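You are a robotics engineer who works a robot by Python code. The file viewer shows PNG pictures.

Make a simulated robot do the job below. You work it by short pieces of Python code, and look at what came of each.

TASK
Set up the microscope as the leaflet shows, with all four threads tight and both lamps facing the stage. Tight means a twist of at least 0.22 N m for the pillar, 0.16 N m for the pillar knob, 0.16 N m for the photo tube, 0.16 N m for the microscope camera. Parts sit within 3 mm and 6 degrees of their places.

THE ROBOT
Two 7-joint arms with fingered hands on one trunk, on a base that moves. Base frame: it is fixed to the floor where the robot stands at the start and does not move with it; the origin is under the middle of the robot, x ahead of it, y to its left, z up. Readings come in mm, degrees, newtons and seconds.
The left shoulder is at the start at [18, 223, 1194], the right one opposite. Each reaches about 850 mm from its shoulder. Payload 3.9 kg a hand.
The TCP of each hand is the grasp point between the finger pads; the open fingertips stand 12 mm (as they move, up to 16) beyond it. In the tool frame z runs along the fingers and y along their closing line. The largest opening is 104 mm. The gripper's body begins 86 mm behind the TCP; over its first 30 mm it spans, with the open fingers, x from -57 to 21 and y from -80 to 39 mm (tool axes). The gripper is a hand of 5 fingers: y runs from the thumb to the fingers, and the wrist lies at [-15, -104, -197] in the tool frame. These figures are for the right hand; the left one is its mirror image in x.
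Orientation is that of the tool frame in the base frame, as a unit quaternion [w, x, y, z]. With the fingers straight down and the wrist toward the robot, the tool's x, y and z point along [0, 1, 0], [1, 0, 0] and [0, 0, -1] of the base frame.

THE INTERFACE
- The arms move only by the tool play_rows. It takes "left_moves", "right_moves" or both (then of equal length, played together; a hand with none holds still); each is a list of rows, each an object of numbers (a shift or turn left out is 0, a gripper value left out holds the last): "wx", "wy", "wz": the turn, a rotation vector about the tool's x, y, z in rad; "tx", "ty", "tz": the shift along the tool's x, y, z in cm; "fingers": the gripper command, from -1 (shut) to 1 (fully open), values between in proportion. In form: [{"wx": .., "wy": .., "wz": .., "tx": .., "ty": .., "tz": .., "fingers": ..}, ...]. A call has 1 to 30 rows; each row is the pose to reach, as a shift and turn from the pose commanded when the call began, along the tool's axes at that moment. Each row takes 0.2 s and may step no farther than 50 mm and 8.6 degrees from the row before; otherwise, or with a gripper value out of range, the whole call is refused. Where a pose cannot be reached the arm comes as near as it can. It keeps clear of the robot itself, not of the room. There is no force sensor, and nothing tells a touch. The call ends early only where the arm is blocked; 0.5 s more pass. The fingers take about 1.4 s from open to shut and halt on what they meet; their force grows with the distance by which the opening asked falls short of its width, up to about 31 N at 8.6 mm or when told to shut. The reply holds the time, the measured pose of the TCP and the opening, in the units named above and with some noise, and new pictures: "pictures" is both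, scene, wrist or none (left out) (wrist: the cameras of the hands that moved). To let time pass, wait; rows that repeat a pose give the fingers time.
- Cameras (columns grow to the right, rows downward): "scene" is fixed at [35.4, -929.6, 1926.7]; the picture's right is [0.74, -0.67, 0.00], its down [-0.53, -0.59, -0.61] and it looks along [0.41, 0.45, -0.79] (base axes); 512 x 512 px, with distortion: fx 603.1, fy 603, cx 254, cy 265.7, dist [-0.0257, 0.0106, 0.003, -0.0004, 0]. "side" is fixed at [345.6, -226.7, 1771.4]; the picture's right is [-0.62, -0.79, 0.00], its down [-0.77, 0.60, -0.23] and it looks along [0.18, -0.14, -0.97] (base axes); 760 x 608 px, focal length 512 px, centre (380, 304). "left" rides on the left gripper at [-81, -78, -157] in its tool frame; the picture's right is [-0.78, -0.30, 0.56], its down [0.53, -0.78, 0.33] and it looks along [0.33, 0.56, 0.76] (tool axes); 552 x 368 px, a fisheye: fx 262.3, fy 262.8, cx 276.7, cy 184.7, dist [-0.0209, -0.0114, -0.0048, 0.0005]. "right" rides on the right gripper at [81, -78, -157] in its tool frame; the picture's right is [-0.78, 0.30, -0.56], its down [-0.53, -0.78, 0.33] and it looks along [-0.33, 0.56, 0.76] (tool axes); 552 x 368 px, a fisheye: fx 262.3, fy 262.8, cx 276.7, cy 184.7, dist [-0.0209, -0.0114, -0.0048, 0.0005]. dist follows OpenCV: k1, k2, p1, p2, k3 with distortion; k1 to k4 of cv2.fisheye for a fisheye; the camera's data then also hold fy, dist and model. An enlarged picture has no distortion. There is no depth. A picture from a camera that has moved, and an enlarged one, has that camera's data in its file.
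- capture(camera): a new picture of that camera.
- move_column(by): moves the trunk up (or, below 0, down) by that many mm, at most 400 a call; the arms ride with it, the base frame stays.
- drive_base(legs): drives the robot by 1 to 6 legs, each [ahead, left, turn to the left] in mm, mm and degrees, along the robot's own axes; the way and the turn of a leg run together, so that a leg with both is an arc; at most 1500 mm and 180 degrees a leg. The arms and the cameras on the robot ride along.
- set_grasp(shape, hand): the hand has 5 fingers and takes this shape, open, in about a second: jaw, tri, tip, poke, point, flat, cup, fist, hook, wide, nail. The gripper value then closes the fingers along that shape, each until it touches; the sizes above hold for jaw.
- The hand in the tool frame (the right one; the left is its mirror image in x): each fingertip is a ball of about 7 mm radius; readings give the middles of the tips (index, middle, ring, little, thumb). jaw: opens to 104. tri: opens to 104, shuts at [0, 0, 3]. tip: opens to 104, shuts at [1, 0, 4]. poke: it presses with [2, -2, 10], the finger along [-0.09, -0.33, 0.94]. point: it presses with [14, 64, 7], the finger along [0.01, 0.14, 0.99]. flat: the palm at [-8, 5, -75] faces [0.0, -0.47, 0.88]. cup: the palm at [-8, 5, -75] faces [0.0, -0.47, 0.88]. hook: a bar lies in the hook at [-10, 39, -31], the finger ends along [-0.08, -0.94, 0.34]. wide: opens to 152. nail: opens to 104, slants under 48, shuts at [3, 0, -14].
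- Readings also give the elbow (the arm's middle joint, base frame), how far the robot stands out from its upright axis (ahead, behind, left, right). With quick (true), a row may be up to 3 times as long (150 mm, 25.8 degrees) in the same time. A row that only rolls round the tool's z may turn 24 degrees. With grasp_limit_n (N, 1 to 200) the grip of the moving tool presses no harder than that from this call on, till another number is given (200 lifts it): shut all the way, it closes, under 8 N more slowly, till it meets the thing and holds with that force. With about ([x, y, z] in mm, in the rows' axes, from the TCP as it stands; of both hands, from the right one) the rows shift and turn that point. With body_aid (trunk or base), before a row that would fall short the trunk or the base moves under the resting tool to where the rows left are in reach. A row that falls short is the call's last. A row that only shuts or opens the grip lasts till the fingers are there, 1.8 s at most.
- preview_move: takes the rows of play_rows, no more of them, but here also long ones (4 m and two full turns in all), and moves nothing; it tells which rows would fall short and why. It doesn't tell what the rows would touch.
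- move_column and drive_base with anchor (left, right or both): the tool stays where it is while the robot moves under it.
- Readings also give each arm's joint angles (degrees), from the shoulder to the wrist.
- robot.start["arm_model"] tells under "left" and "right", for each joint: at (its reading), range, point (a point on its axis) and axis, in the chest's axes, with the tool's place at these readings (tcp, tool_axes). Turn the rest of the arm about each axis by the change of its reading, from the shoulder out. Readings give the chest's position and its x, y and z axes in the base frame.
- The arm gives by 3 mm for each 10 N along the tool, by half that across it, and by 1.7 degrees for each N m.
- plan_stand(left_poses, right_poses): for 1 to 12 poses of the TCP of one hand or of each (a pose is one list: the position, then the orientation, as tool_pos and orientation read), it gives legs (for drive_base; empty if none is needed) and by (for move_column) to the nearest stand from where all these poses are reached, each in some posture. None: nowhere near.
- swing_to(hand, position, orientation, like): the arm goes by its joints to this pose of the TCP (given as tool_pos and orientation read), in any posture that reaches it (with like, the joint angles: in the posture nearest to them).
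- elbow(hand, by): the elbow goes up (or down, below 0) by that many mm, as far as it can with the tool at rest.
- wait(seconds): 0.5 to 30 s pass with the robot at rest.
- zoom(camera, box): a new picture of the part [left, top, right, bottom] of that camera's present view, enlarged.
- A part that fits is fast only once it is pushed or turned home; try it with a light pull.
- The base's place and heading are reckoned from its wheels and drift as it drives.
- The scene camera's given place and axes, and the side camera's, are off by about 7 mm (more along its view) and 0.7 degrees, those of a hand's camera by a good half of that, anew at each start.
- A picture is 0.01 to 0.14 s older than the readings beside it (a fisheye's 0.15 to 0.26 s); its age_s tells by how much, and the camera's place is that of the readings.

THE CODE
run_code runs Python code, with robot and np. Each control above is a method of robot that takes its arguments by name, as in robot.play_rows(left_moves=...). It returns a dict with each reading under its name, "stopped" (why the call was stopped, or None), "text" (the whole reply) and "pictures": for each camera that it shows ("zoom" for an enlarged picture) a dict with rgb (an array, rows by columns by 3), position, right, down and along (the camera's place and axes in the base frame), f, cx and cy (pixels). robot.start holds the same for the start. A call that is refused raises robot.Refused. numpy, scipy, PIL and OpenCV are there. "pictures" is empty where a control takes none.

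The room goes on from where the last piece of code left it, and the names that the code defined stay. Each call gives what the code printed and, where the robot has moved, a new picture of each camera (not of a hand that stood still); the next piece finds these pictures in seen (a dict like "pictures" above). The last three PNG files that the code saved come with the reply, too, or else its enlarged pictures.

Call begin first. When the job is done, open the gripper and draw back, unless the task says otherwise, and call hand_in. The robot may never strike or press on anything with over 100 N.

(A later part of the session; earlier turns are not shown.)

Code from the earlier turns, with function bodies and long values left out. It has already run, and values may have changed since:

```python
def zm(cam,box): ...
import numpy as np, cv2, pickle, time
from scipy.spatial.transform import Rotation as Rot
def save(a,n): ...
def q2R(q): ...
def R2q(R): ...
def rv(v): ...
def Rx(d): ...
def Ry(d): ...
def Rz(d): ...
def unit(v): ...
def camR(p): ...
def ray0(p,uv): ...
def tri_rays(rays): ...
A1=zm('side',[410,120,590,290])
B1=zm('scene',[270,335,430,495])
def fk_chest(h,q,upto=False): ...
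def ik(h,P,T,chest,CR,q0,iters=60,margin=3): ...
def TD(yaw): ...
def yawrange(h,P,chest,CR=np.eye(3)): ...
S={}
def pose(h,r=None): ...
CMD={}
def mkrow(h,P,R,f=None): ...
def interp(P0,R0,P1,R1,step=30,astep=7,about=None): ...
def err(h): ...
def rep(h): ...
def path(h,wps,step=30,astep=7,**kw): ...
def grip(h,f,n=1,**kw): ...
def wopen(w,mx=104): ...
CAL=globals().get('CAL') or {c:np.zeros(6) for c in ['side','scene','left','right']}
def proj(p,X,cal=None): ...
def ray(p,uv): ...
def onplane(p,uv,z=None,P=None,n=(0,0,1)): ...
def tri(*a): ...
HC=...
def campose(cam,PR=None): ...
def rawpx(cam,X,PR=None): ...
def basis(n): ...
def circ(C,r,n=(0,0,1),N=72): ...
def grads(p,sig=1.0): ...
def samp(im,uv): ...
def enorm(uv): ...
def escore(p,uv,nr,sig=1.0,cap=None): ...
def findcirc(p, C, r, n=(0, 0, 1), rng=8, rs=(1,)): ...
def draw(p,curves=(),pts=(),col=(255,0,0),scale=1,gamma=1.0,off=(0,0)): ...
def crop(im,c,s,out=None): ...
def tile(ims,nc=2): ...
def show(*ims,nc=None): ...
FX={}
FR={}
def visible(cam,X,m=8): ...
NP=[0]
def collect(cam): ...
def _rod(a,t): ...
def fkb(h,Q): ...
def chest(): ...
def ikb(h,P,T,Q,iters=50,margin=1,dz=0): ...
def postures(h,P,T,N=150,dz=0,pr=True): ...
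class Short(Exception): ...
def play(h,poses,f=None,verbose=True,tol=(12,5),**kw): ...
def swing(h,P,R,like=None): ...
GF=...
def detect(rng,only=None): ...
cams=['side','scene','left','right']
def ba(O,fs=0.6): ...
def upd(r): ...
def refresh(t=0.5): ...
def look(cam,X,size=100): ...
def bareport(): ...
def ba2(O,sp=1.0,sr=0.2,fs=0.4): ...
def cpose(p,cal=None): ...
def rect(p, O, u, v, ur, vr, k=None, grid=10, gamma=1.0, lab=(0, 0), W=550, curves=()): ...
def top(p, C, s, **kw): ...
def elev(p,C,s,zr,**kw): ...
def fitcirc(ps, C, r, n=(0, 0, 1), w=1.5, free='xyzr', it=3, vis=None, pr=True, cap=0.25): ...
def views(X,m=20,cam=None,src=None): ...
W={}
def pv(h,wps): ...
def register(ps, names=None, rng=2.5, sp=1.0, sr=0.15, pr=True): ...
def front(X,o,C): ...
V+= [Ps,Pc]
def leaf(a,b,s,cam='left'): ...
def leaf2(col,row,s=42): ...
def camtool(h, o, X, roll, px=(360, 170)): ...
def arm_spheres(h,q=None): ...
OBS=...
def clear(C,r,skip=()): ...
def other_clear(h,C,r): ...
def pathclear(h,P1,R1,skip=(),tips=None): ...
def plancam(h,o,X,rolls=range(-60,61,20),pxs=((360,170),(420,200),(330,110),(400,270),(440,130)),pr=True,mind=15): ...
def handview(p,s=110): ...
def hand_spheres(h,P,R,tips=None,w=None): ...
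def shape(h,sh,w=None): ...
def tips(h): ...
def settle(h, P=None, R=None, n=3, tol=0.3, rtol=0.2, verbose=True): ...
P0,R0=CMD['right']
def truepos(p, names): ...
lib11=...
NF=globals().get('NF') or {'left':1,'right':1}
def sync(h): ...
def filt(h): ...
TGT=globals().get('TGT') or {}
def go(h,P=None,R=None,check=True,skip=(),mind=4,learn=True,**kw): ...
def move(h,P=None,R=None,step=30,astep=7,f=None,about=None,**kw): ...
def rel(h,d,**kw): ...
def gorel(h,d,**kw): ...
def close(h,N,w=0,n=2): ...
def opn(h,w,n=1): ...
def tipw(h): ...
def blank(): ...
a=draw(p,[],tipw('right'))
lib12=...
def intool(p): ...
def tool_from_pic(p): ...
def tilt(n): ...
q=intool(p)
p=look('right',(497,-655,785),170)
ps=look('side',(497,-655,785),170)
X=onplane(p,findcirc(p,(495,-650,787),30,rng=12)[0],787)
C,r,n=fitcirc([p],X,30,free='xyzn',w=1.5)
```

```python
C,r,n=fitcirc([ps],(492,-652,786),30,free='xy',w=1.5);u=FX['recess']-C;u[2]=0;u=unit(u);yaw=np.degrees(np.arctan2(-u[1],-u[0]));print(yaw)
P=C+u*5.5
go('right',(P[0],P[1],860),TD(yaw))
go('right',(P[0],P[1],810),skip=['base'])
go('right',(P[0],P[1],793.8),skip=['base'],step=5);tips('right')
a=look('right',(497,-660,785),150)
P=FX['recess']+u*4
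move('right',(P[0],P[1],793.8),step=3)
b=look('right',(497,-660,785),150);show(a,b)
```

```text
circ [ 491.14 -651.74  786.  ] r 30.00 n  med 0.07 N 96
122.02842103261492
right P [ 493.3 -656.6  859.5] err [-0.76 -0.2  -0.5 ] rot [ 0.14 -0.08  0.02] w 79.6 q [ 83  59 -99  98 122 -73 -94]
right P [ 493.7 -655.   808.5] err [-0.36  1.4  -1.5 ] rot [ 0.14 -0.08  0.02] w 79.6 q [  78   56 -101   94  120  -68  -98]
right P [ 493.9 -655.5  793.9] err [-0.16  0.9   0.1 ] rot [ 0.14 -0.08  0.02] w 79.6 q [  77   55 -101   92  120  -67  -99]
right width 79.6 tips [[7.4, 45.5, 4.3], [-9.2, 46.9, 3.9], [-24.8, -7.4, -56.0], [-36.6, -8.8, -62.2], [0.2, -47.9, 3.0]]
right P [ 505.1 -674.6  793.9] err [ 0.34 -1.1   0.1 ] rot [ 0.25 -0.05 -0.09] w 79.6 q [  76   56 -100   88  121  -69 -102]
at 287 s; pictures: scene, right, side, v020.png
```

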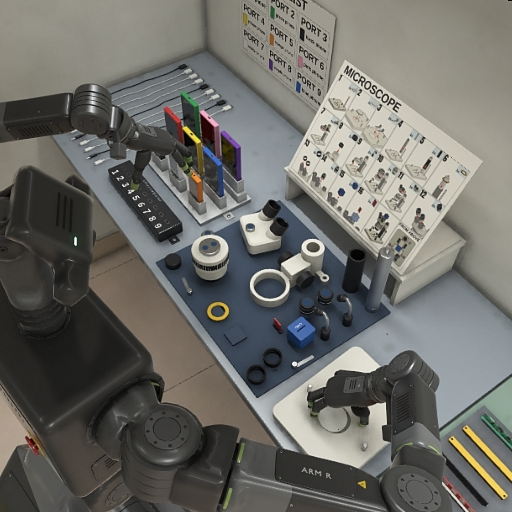

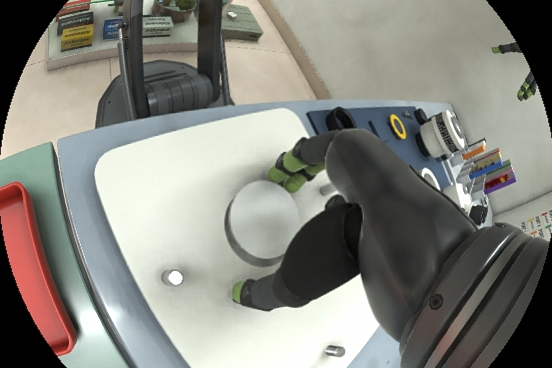

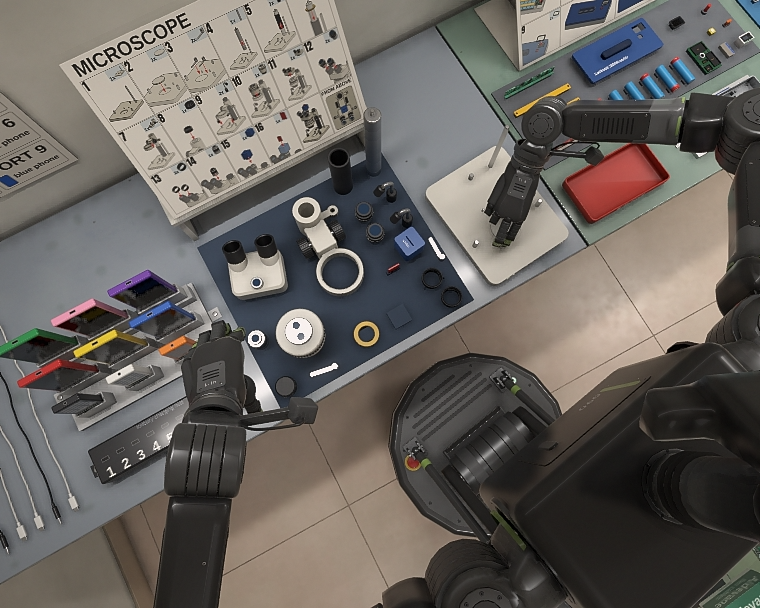

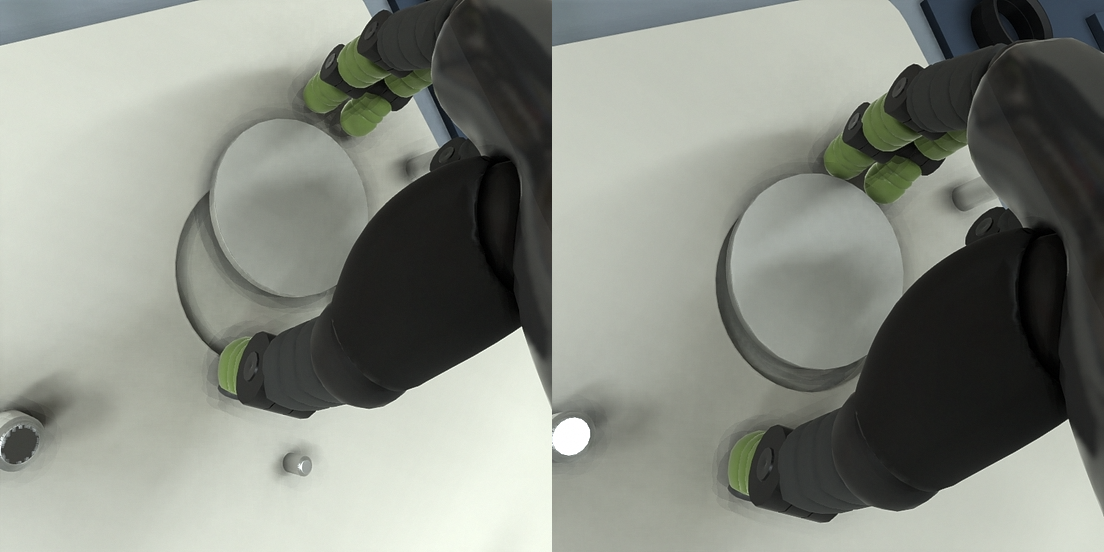

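```python
ims=[]
for d in (8,10.5,12):
    P=FX['recess']+u*d;move('right',(P[0],P[1],793.8),step=1.5);ims.append(look('right',(502,-670,783),110))
show(*ims,nc=3)
```

```text
right P [ 506.8 -679.3  794.2] err [-0.08 -2.41  0.4 ] rot [ 0.25 -0.05  0.02] w 79.6 q [  76   56 -100   88  121  -70 -103]
right P [ 506.9 -681.3  793.9] err [-1.31 -2.29  0.1 ] rot [ 0.25 -0.05 -0.09] w 79.6 q [  76   56 -100   87  121  -70 -103]
right P [ 508.9 -681.7  793.3] err [-0.1  -1.42 -0.5 ] rot [ 0.14 -0.08 -0.09] w 79.6 q [  76   56 -100   87  122  -70 -104]
at 291 s; pictures: scene, right, side, v021.png
```

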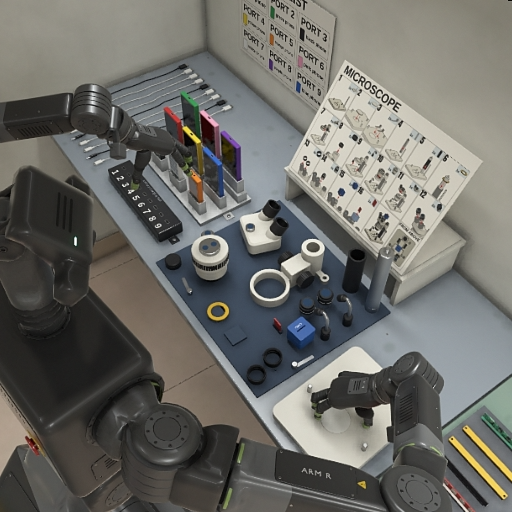

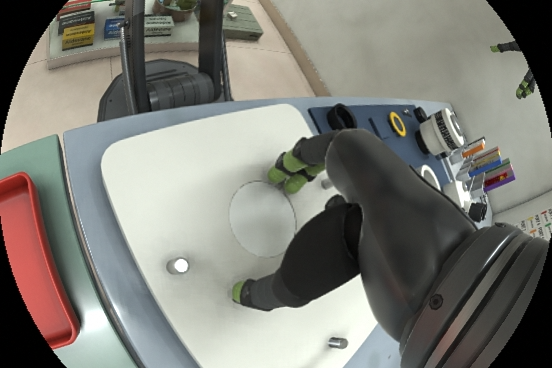

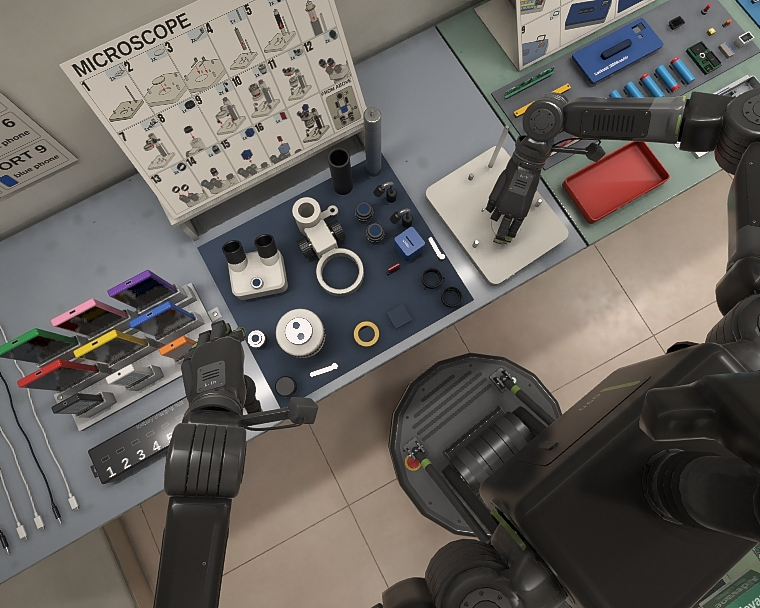

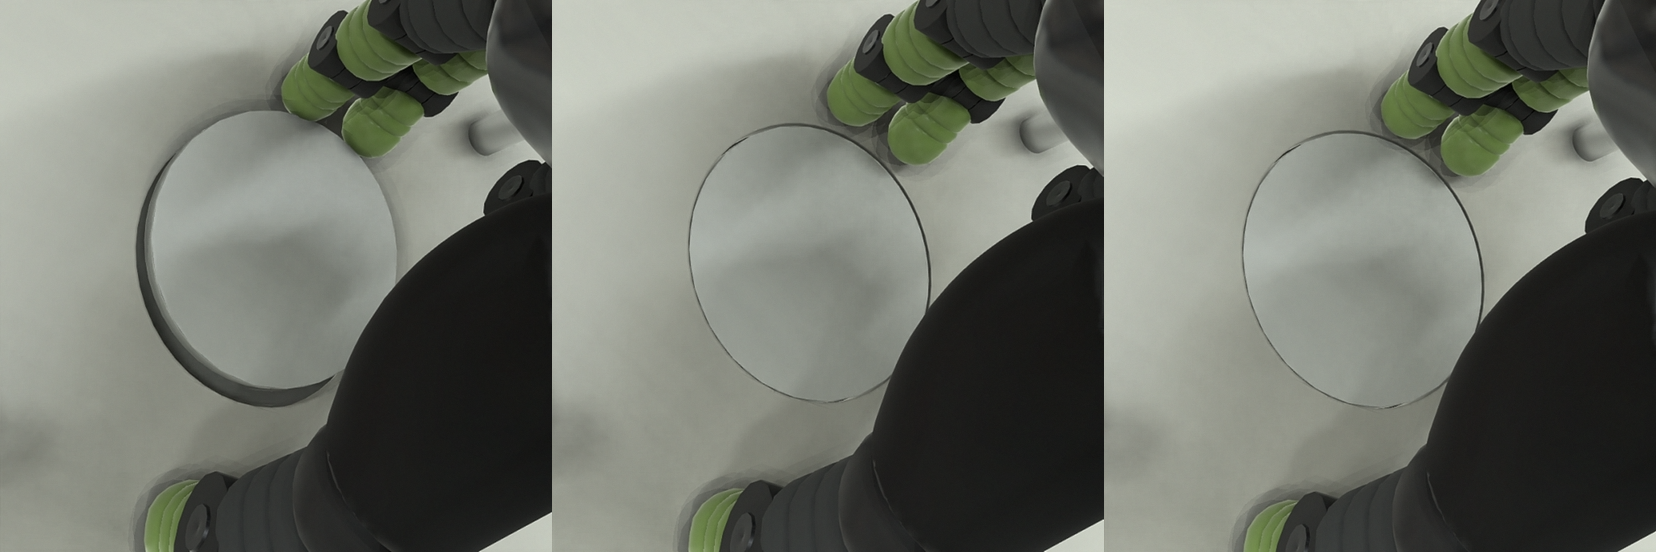

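```python
rel('right',(0,0,15),step=8);opn('right',30)
go('right',(502.6,-670.1,800),skip=['base'])
for z in (795,793,791.5,790,788.5):
    move('right',(502.6,-670.1,z),step=2);t=np.array(S['r']['right_fingertips']);print(z,t[[0,1,4]].tolist())
rel('right',(0,0,70),step=20)
OBS['base']=(535,-672,115,765,782)
c1s=look('side',(550,-524,770),100);c2s=look('side',(497,-195,770),100)
show(top(c1s,(555,-524,766.5),40),top(c2s,(497,-195,766.5),40))
```

```text
right P [ 508.7 -682.1  808.7] err [-0.3  -1.82 -0.1 ] rot [ 0.14 -0.08 -0.09] w 79.5 q [  79   56 -101   88  122  -71 -103]
right width 30.4 tips [[8.0, 21.5, 3.9], [-7.8, 21.7, 3.7], [-24.8, -7.4, -56.0], [-36.6, -8.8, -62.2], [0.0, -22.8, 3.0]]
right P [ 502.2 -670.8  800. ] err [-0.4 -0.7  0. ] rot [0.11 0.03 0.02] w 30.0 q [  78   56 -102   90  122  -69 -101]
right P [ 502.4 -671.9  795.1] err [-0.2 -1.8  0.1] rot [ 0.11  0.03 -0.09] w 30.0 q [  77   56 -101   89  121  -69 -102]
795 [[8.0, 21.5, 3.9], [-7.8, 21.7, 3.7], [0.0, -22.8, 3.0]]
right P [ 502.  -670.9  794.9] err [-0.6 -0.8  1.9] rot [ 0.14 -0.08 -0.09] w 30.0 q [  77   56 -102   89  121  -68 -102]
793 [[8.0, 21.5, 3.9], [-7.8, 21.7, 3.7], [0.0, -22.8, 3.0]]
right P [ 502.1 -670.7  794.7] err [-0.5 -0.6  3.2] rot [ 0.11  0.03 -0.09] w 30.1 q [  77   56 -101   89  121  -68 -102]
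791.5 [[9.3, 21.5, 3.6], [-7.8, 21.7, 3.7], [0.0, -22.8, 3.0]]
right P [ 502.5 -670.4  794.5] err [-0.1 -0.3  4.5] rot [-0.08 -0.14 -0.09] w 32.2 q [  77   55 -101   89  121  -68 -102]
790 [[8.9, 21.9, 2.8], [-7.8, 21.7, 3.7], [0.0, -22.8, 3.0]]
right P [ 500.6 -668.8  793.4] err [-2.   1.3  4.9] rot [ 0.19  0.17 -0.09] w 28.2 q [  77   55 -101   89  121  -68 -102]
788.5 [[7.5, 20.1, 2.7], [-9.5, 19.0, 2.6], [1.0, -14.8, 1.2]]
right P [ 502.4 -671.3  858.1] err [-0.2 -1.2 -0.4] rot [-0.08 -0.14 -0.09] w 29.0 q [  84   59 -100   95  123  -74  -96]
at 300 s; pictures: scene, right, side, v022.png
```

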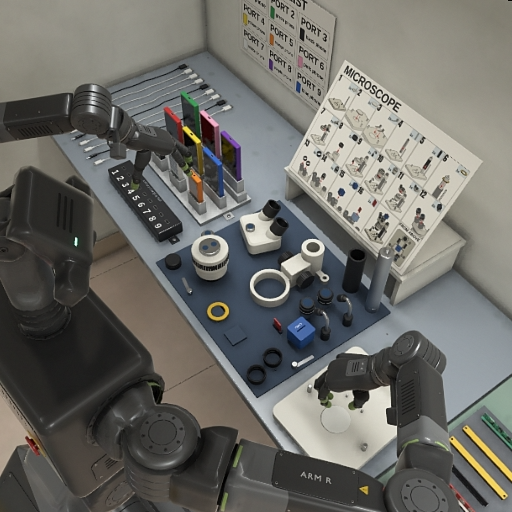

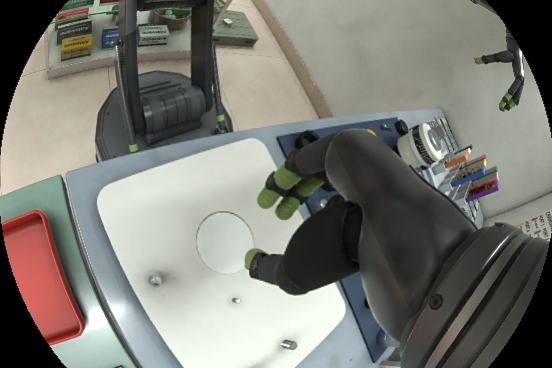

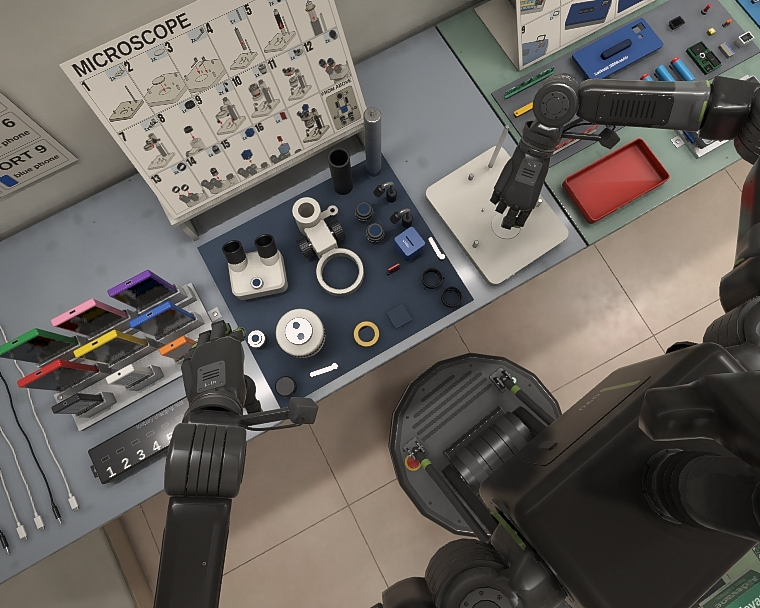

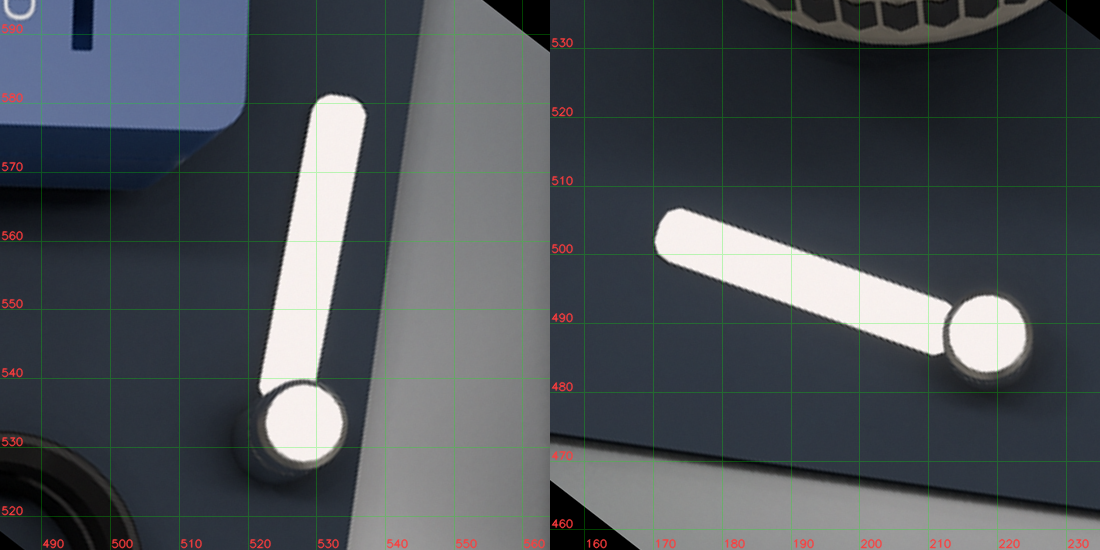

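```python
uv,sc,_=findcirc(c2s,onplane(c2s,proj(c2s,(488.5,-218.7,766.5)),779.7),5.66,rng=2);FX['clip2']=onplane(c2s,uv,779.7);FR['clip2']=5.66;print(FX['clip2'])
opn('right',30)
X=FX['clip1'];R=TD(150);P=X-R@[0,-1.5,0]
go('right',(520,-640,900),TD(135))
go('right',(P[0],P[1],880),R)
go('right',(P[0],P[1],805),R)
print(pathclear('right',(P[0],P[1],780),R))
go('right',(P[0],P[1],780.3),R,step=6,mind=0)
p=look('right',X,90);show(draw(p,[circ(X,5.66,N=20)],tipw('right')))
```

```text
[ 486.69 -218.7   779.7 ]
right width 29.0 tips [[8.9, 22.2, 3.8], [-9.1, 22.3, 4.2], [-24.3, -6.9, -57.0], [-36.4, -7.5, -61.8], [0.5, -23.9, 3.1]]
right P [ 519.4 -641.3  900.4] err [-0.6 -1.3  0.4] rot [-0.11 -0.04 -0.44] w 29.0 q [  88   51  -97   91  124  -84 -100]
right P [ 528.1 -521.9  879.7] err [-1.69  1.49 -0.3 ] rot [ 0.04  0.16 -0.35] w 29.0 q [  86   31  -98   83  123  -85 -102]
right P [ 530.3 -523.2  805.4] err [0.51 0.19 0.4 ] rot [-0.36 -0.07  0.16] w 29.0 q [  79   28 -100   77  119  -80 -108]
[(-4.7, 'cup1'), (0.1, 'cam'), (2.8, 'table')]
CLEARANCE [ 529.79 -523.39  780.3 ] [(-4.4, 'cup1'), (0.2, 'cam'), (3.1, 'table')]
Traceback (most recent call last):
  File "code41", line 9, in <module>
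    go('right',(P[0],P[1],780.3),R,step=6,mind=0)
    ~~^^^^^^^^^^^^^^^^^^^^^^^^^^^^^^^^^^^^^^^^^^^
Short: clearance
at 304 s; pictures: scene, right, side
```

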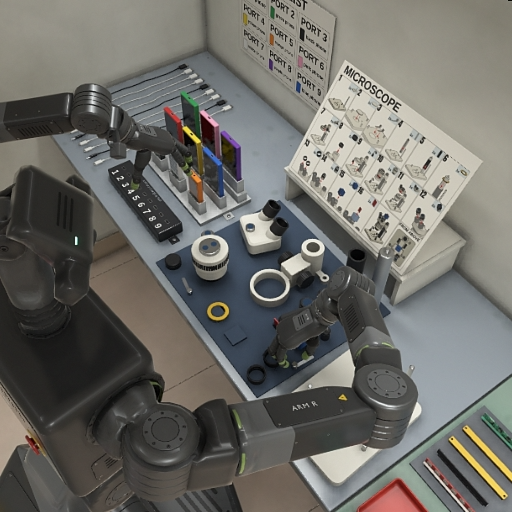

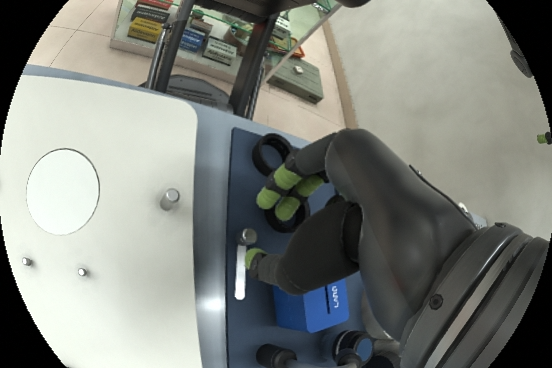

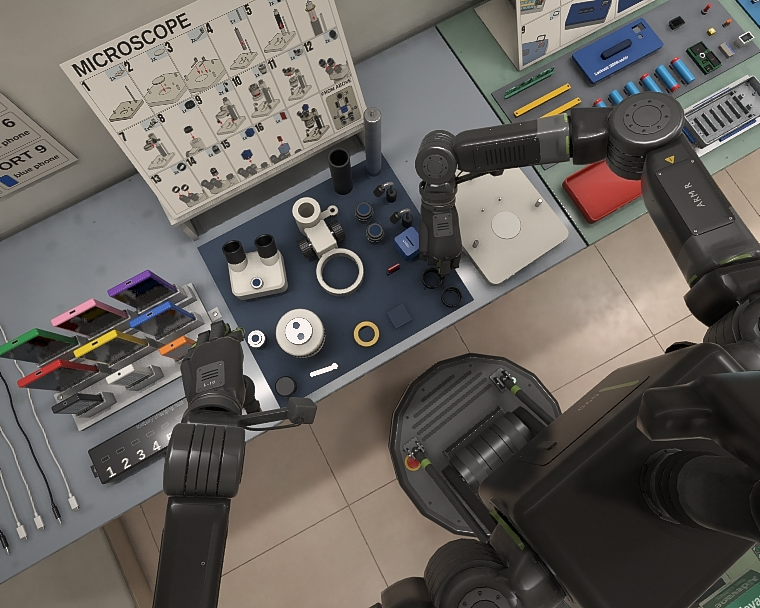

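```python
opn('right',21)
R=TD(163);P=X-R@[0,-1,0]
go('right',(P[0],P[1],803),R)
print(pathclear('right',(P[0],P[1],780.5),R))
go('right',(P[0],P[1],780.5),R,step=6,mind=0)
p=look('right',X,90);show(draw(p,[circ(X,5.66,N=20)],tipw('right')))
```

```text
right width 21.2 tips [[9.2, 16.6, 3.8], [-8.7, 17.9, 4.2], [-25.3, -7.4, -55.5], [-36.4, -7.5, -61.8], [-0.4, -18.1, 3.3]]
right P [ 529.2 -523.6  804.8] err [-0.93  0.24  1.8 ] rot [-0.02  0.41  0.17] w 21.4 q [  80   24 -102   73  118  -87 -118]
[(-0.4, 'cup1'), (2.9, 'table'), (6.2, 'cam')]
CLEARANCE [ 530.13 -523.84  780.5 ] [(-0.4, 'cup1'), (2.9, 'table'), (6.2, 'cam')]
Traceback (most recent call last):
  File "code42", line 6, in <module>
    go('right',(P[0],P[1],780.5),R,step=6,mind=0)
    ~~^^^^^^^^^^^^^^^^^^^^^^^^^^^^^^^^^^^^^^^^^^^
Short: clearance
at 305 s; pictures: scene, right, side
```

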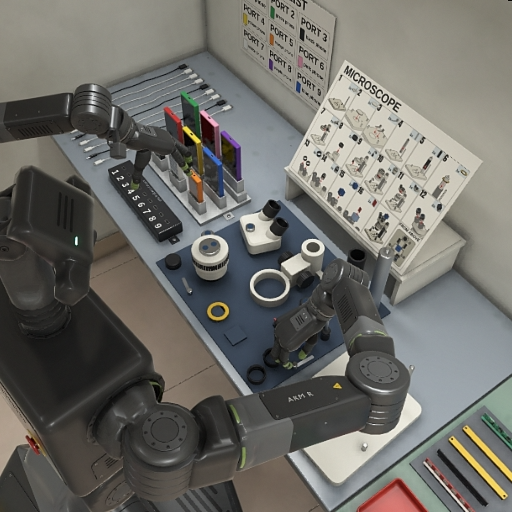

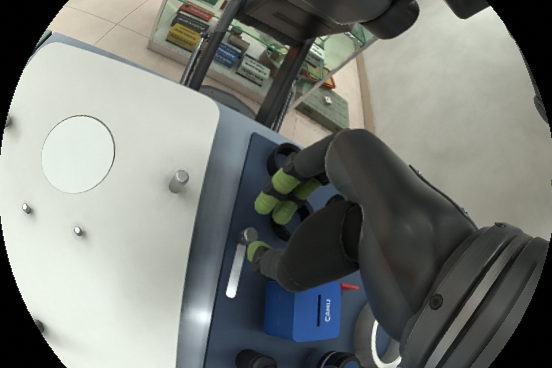

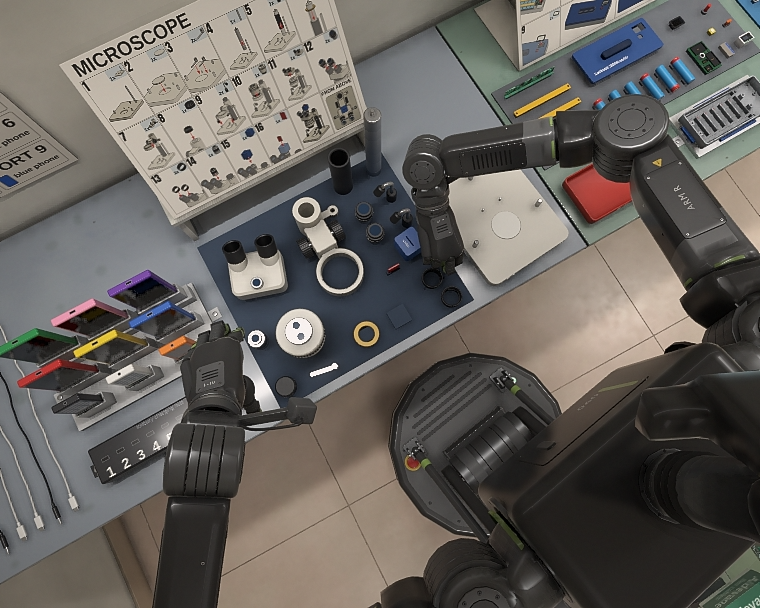

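```python
R=TD(173);P=X-R@[0,0,0]
go('right',(P[0],P[1],803),R)
print(pathclear('right',(P[0],P[1],780.5),R))
go('right',(P[0],P[1],780.5),R,step=6,mind=0)
p=look('right',X,90);a=draw(p,[circ(X,5.66,N=20)],tipw('right'))
close('right',8)
p=look('right',X,90);show(a,draw(p,[circ(X,5.66,N=20)],tipw('right')))
```

```text
right P [ 531.9 -525.2  802.5] err [ 0.81 -1.06 -0.5 ] rot [ 0.   -0.   -0.22] w 21.4 q [  80   21 -102   72  116  -91 -125]
[(2.9, 'table'), (3.9, 'cup1'), (9.2, 'cam')]
right P [ 531.8 -525.3  779.3] err [ 0.71 -1.16 -1.2 ] rot [-0.01 -0.16 -0.22] w 21.4 q [  78   20 -104   69  115  -89 -127]
right width 5.4 tips [[9.3, 6.7, 3.6], [-7.1, 7.8, 3.8], [-25.1, -7.7, -62.0], [-36.3, -7.5, -67.0], [-0.2, -12.2, 3.6]]
at 310 s; pictures: scene, right, side, v023.png
```

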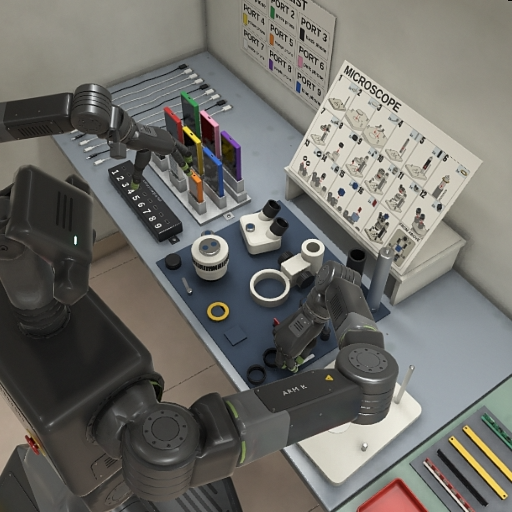

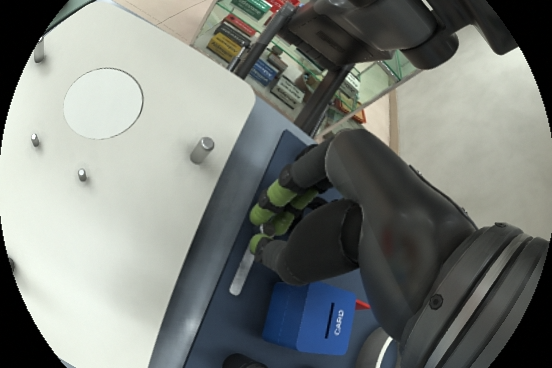

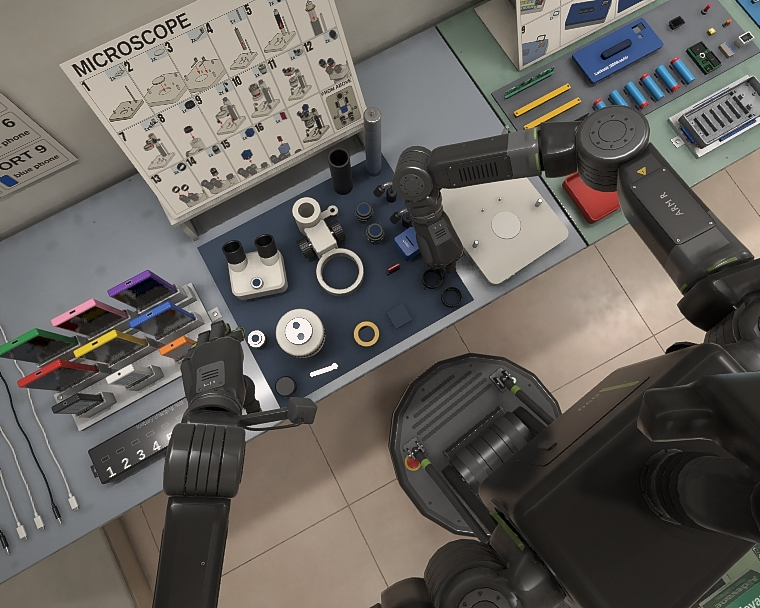

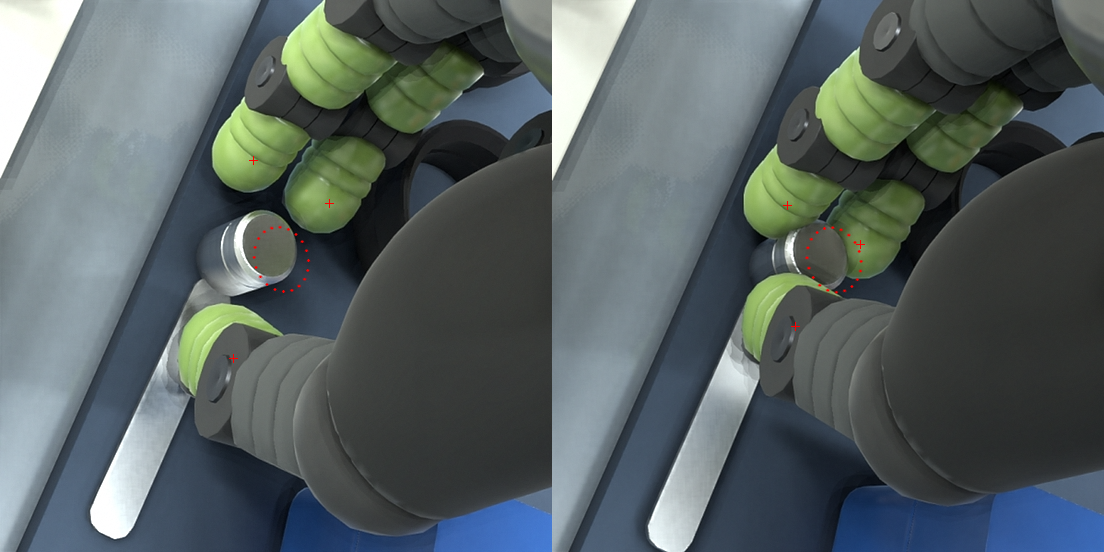

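```python
rel('right',(0,0,6),step=3)
a=look('right',pose('right')[0]+[15,0,-8],90);tips('right')
refresh(6)
b=look('right',pose('right')[0]+[15,0,-8],90);tips('right')
V2=[]
def calviews(cam):
    NP[0]+=1;o=[]
    for g,X,s in [('base',(505,-620,790),150),('base',(500,-720,790),150),('eye',(675,-450,811),130),('zoom',(590,-180,850),180),('wash',(500,-306,775),110)]:
        if visible(cam,X,5) and rawpx(cam,X)[1]<600:
            p=look(cam,X,s);p['pid']=NP[0];p['g']=g;p['vis']=[n for n in FX if visible(cam,FX[n],12)];p['q']=S['r'][cam+'_joint angles'];V.append(p);o.append(g)
    print(o)
calviews('right')
show(a,b)
```

```text
right P [ 531.1 -525.6  786. ] err [ 0.01 -1.46 -0.5 ] rot [-0.   -0.    0.35] w 5.7 q [  79   20 -104   70  115  -90 -127]
right width 5.7 tips [[9.3, 6.7, 3.6], [-7.7, 7.6, 3.2], [-24.8, -4.8, -65.4], [-36.7, -5.0, -69.4], [-0.2, -12.2, 3.6]]
right width 5.7 tips [[9.3, 6.7, 3.6], [-7.7, 7.6, 3.2], [-24.8, -4.8, -65.4], [-36.7, -5.0, -69.4], [-0.2, -12.2, 3.6]]
['base']
at 318 s; pictures: scene, right, side, v024.png
```

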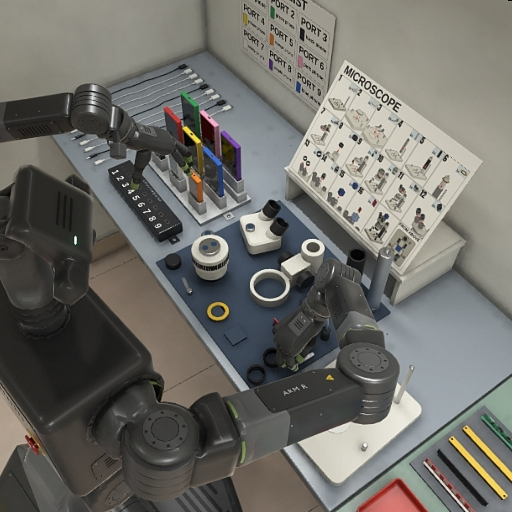

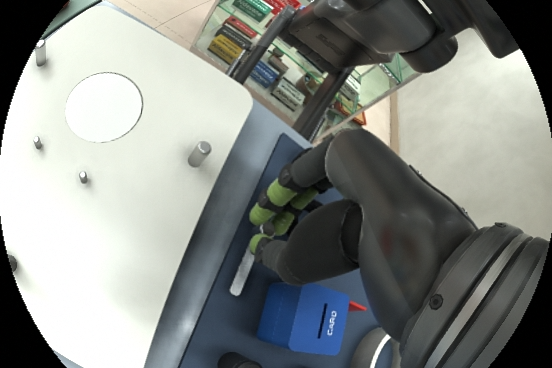

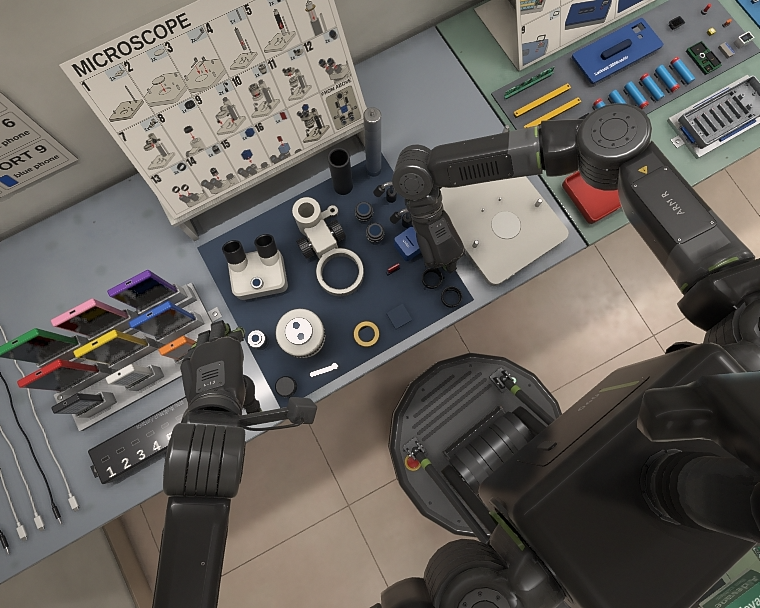

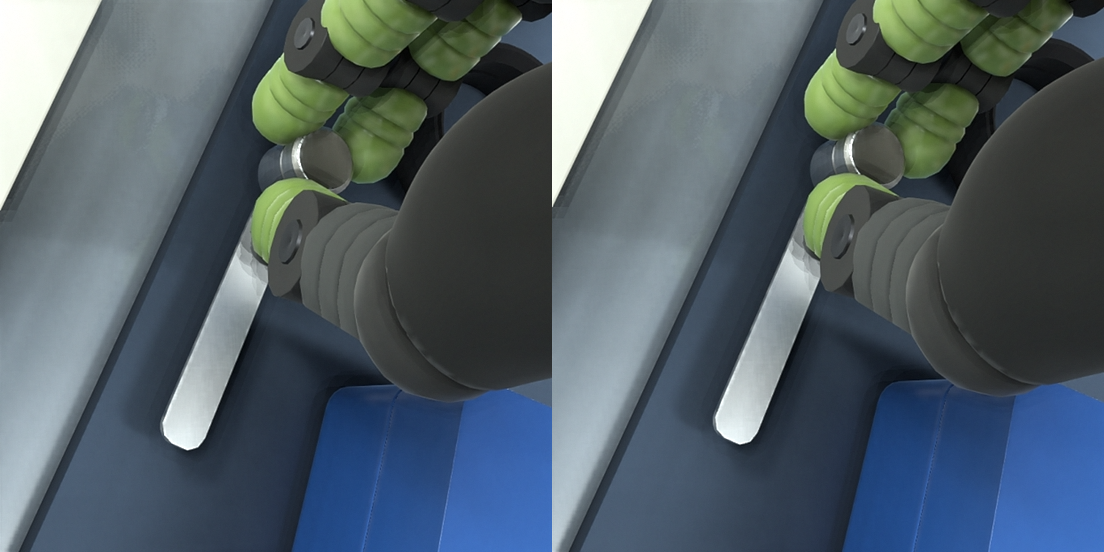

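```python
rel('right',(0,0,65),step=15);calviews('right')
go('right',(535,-560,870),TD(125),step=15,astep=5);calviews('right')
go('right',(540,-600,870),TD(65),step=15,astep=5);calviews('right')
go('right',(553,-695,850),TD(0),step=15,astep=5);calviews('right')
tips('right')
PR=plancam('left',(540,-500,900),(553,-695,800),rolls=range(-90,91,30))
p=look('right',pose('right')[0]+[-15,0,-8],90);show(p)
```

```text
right P [ 531.7 -522.9  850.5] err [ 0.61  1.24 -1.  ] rot [-0.   -0.    0.35] w 5.7 q [  85   23 -102   76  119  -94 -122]
['base', 'base']
right P [ 534.2 -560.7  870. ] err [-0.8 -0.7  0. ] rot [ 0.29 -0.15 -0.2 ] w 5.7 q [ 84  42 -98  90 122 -71 -88]
['base']
right P [ 539.5 -599.7  871.2] err [-0.5  0.3  1.2] rot [0.02 0.11 0.29] w 5.7 q [  92   61 -109  112   95  -37  -21]
['base', 'wash']
right P [ 552.2 -696.1  849.8] err [-0.8 -1.1 -0.2] rot [-0.16 -0.16 -0.08] w 5.7 q [  81   69 -104  122   36  -56   74]
['base']
right width 5.7 tips [[9.3, 6.7, 3.6], [-7.7, 7.6, 3.2], [-24.8, -4.8, -65.4], [-36.7, -5.0, -69.4], [-0.2, -12.2, 3.6]]
cam pose [ 666.07 -645.22  882.31] z [ 0.46 -0.6  -0.65] y [-0.2  -0.79  0.58] [  72.    1. -100.   57.   16.   18.   28.] clear 29.2 (440, 130) 30
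at 330 s; pictures: scene, right, side, v025.png
```

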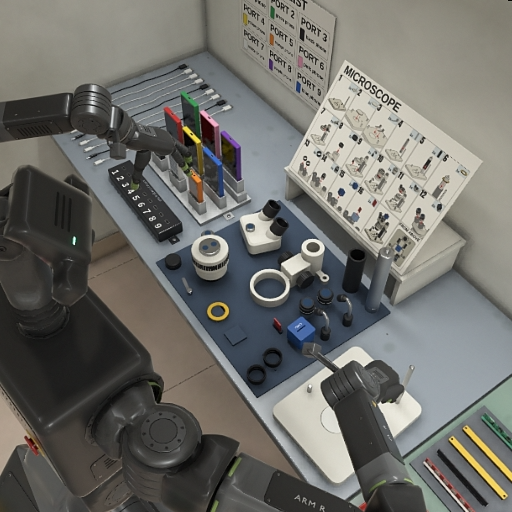

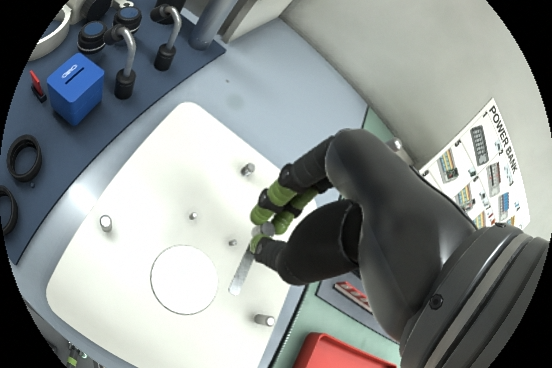

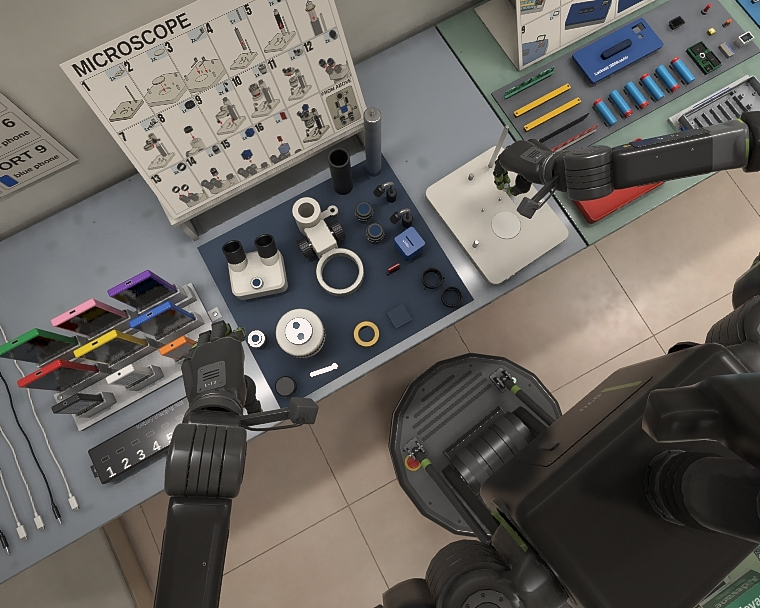

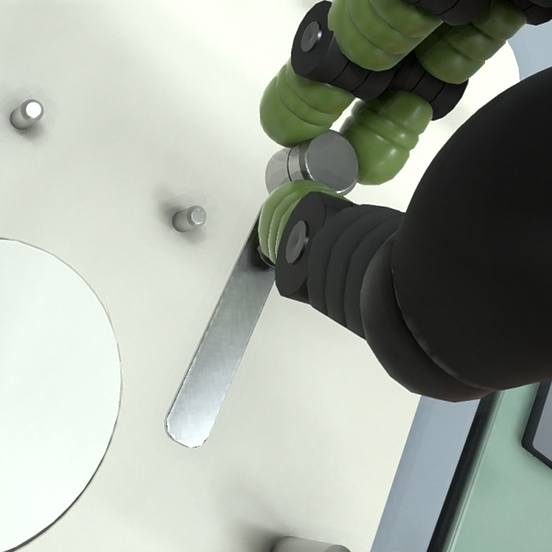

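```python
FX['disc']=np.array([489.46,-380.44,777.3]);FR['recess']=30.55
for n,r in [('pinL',1.75),('pinR',1.75),('stud',3.9)]:FX[n]=PT[n].copy();FR[n]=r
for n in ['pinL','pinR','stud']:
    vs=views(FX[n],src=[p for p in V if p['pid']<40])[:6];C,r,_=fitcirc(vs,FX[n],FR[n],w=0.7);FX[n]=C;FR[n]=r
GF['base']=['lampL','lampR','recess','clip1','pinL','pinR']
Vall=V;V=[p for p in Vall if 'g' in p and 'vis' in p]
for p in V:
    if p['pid']>39:p['vis']=[n for n in p['vis'] if n not in('clip1','clip2')]
    if p['g']=='base':
        for n in ('pinL','pinR'):
            if n not in p['vis'] and views(FX[n],src=[p]):p['vis'].append(n)
O=[o for o in detect(3.5) if not(o[1]=='disc' and V[o[0]]['pid']>39)]
oldfix={id(p):p.get('fix') for p in V}
for p in V:p['fix']=None
pids=sorted(set(V[o[0]]['pid'] for o in O if V[o[0]]['cam'] in HC))
t0=time.time();e,D=ba2(O,sp=0.7,sr=0.12);print(np.percentile(e,[50,75,90]),time.time()-t0)
for c in cams:print(c,CAL[c][:3],np.degrees(CAL[c][3:]))
for n in FX:print(n,FX[n])
for p in D:
    v=[v for v in V if v['pid']==p][0];print(p,v['cam'],D[p][:3]*0.7,D[p][3:]*0.12,np.round([x for x,o in zip(e,O) if V[o[0]]['pid']==p],1))
```

```text
circ [ 556.07 -651.41  791.37] r 1.99 n  med 0.19 N 539
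circ [ 553.39 -695.91  790.87] r 2.05 n  med 0.20 N 536
circ [ 627.17 -678.58  797.66] r 4.68 n  med 0.22 N 507
[0.1  0.2  1.02] 26.51006507873535
side [-2.86 -5.03 -1.38] [-0.28 -0.13 -0.2 ]
scene [ 1.34 -1.39 -7.11] [0.49 0.29 0.14]
left [ 0.54 -1.4   2.07] [-0.27 -0.06 -0.19]
right [4.21 1.64 5.45] [-0.63 -0.14 -0.05]
lampL [ 507.93 -591.59  802.5 ]
lampR [ 496.6  -751.42  802.15]
recess [ 502.41 -671.51  780.57]
eye1 [ 649.71 -444.91  810.31]
eye2 [ 699.88 -454.76  810.49]
clip1 [ 530.91 -525.13  778.56]
z1 [ 575.69 -209.09  867.59]
z2 [ 554.3  -204.01  867.48]
port [ 701.03 -196.85  824.6 ]
ptube [ 617.4  -131.93  808.94]
washer [ 499.74 -307.01  773.64]
clip2 [ 6823.6  -5147.59 -7201.44]
disc [ 489.3  -381.18  776.12]
pinL [ 556.17 -653.36  789.11]
pinR [ 553.11 -697.62  788.81]
stud [-6744.02 -2252.86 10715.6 ]
24 left [-1.13  0.37 -0.03] [-0.08  0.05 -0.01] [1.1 1.1 0.2 0.1 0.1 0.  0.1 0.2 0.2]
25 left [ 1.26 -0.05  0.23] [ 0.05 -0.12 -0.01] [0.1 0.1 0.  0.1 0.2 0.2 0.  0.3 0.1 0.  0.1 0. ]
26 left [ 0.14 -0.93 -0.79] [ 0.01 -0.02  0.04] [0.6 0.  0.1 0.1 0.1 0.  0.1 0.1 0.  0.1 0.2]
27 left [0.36 0.02 0.33] [ 0.   -0.05  0.06] [0.  1.1 0.1 0.1 0.1]
28 left [ 0.26 -0.52 -0.14] [-0.03 -0.05 -0.03] [0.1 0.2 0.  0.  1.  1.1 0. ]
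29 left [-0.16 -0.06 -0.52] [0.07 0.01 0.02] [0.6 0.3 0.2 0.1 0.1 0.2 0.1]
30 left [-0.24  0.12  0.27] [ 0.02  0.03 -0.04] [0.1 0.  0. ]
31 left [-0.03 -0.67  0.57] [-0.13 -0.04 -0.  ] [0.  0.1 0.1 0.  0.1 0. ]
32 right [-0.53  0.54 -0.46] [ 0.02  0.06 -0.03] [0.1 0.1 0.1 0.1 1.  1. ]
33 right [-0.   -0.3  -0.25] [-0.12  0.05 -0.05] [0.3 0.1 0.1 0.2 1.  1.  0.1 0.  0.1]
34 right [-0.97  0.39  0.65] [0.13 0.09 0.07] [0.1 0.1 0.2 0.2 0.1 0.9 1.1 0.1 0. ]
35 right [-0.32  0.    0.5 ] [-0.11  0.11  0.04] [0.1 0.2 0.1 0.1 1.1 0.  0.1 0.  0.6 1.1 0.1 0.2]
36 right [-0.08  0.62 -0.87] [ 0.03  0.   -0.04] [0.1 0.1 0.  0.  0.1 0.2]
37 right [ 0.47 -0.01 -0.13] [ 0.03 -0.05  0.04] [1.2 0.1 0.1 0.1 0.1 0. ]
39 right [ 0.3  -0.57  0.94] [ 0.01 -0.04 -0.  ] [0.2 0.2 0.3 0.1 1.  1. ]
40 right [ 0.13 -0.7   0.32] [-0.03 -0.01 -0.02] [0.3 0.4 0.1 0.1]
41 right [ 0.1   1.49 -0.25] [ 0.04  0.   -0.08] [0.2 0.1 1. ]
42 right [ 0.49  0.43 -1.04] [ 0.08 -0.01 -0.04] [0.4 0.8 0.7 0.2]
43 right [-0.16 -0.22  0.11] [0.01 0.   0.06] [0.1 0.1 0.  0. ]
44 right [0.04 0.08 0.47] [-0.   -0.01  0.04] [0.1 0.1 1. ]
at 330 s; pictures: none, as the robot has not moved
```

```python
for p in V:
    if p['pid'] in D:
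        d=D[p['pid']];p['fix']=(p['tool'][0],d[:3]*0.7,rv(np.radians(d[3:]*0.12)))
V=Vall
for n in ('clip2','stud','pinL','pinR'):FX.pop(n)
register(list(W.values()),pr=False)
FX.pop('disc');FX.pop('clip1')
sh=np.array([-0.2,-1.0,-1.2])
for n in PT:PT[n]=PT[n]+sh
for n,(x,y,r,z0,z1) in list(OBS.items()):OBS[n]=(x-0.2,y-1.0,r,z0-1,z1-1)
for n,a,pa,b,pb in [('rodtop',A1,(405,24),B1,(453,102)),('stud',A1,(277,197),B1,(350,146)),('pinL',A1,(320,320),B1,(245,189)),('pinR',A1,(381,280),B1,(293,239))]:
    PT[n],d=tri((a,pa),(b,pb));print(n,PT[n],d)
d=FX['lampL']-FX['lampR'];BY=np.degrees(np.arctan2(d[1],d[0]))-90;BO=FX['recess'].copy();print(BY,np.linalg.norm(d),(FX['lampL']+FX['lampR'])/2-BO)
def B2W(x,y,z=0):return BO+Rz(BY)@np.array([x,y,z],float)
for n in ('rodtop','stud','pinL','pinR'):print(n,Rz(-BY)@(PT[n]-BO))
uv,sc,_=findcirc(c2s,(486.5,-219.6,778.5),5.66,rng=2);FX['clip2']=onplane(c2s,uv,778.5);print(FX['clip2'])
ZM=764.3
go('right',(553,-697,815),TD(0),step=12,skip=['base'])
PR=plancam('left',(530,-450,900),(553,-697,800),rolls=range(-90,91,30),mind=25)
```

```text
rodtop [ 623.54 -731.96  929.73] [0.0780250045224941, 0.07802500452270604]
stud [ 627.41 -679.91  795.53] [0.4285982611853274, 0.42859826118527933]
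pinL [ 555.52 -652.64  790.3 ] [0.2238261328647208, 0.223826132864757]
pinR [ 552.63 -696.56  789.88] [0.011152735296707107, 0.011152735296755334]
-4.0525949681625235 160.2293744254571 [-0.14  0.   21.75]
rodtop [125.1  -51.74 149.16]
stud [125.29   0.45  14.95]
pinL [51.65 22.57  9.72]
pinR [ 51.87 -21.44   9.31]
[ 486.6  -219.21  778.5 ]
right P [ 553.3 -697.6  814.5] err [ 0.3 -0.6 -0.5] rot [-0.16 -0.16 -0.08] w 5.7 q [  76   67 -104  119   30  -53   77]
cam pose [ 620.79 -615.13  942.23] z [ 0.58 -0.73 -0.37] y [-0.59 -0.68  0.43] [ 73.  13. -98.  77.  24.  21.  -7.] clear 47.9 (440, 130) 60
at 331 s; pictures: scene, right, side
```

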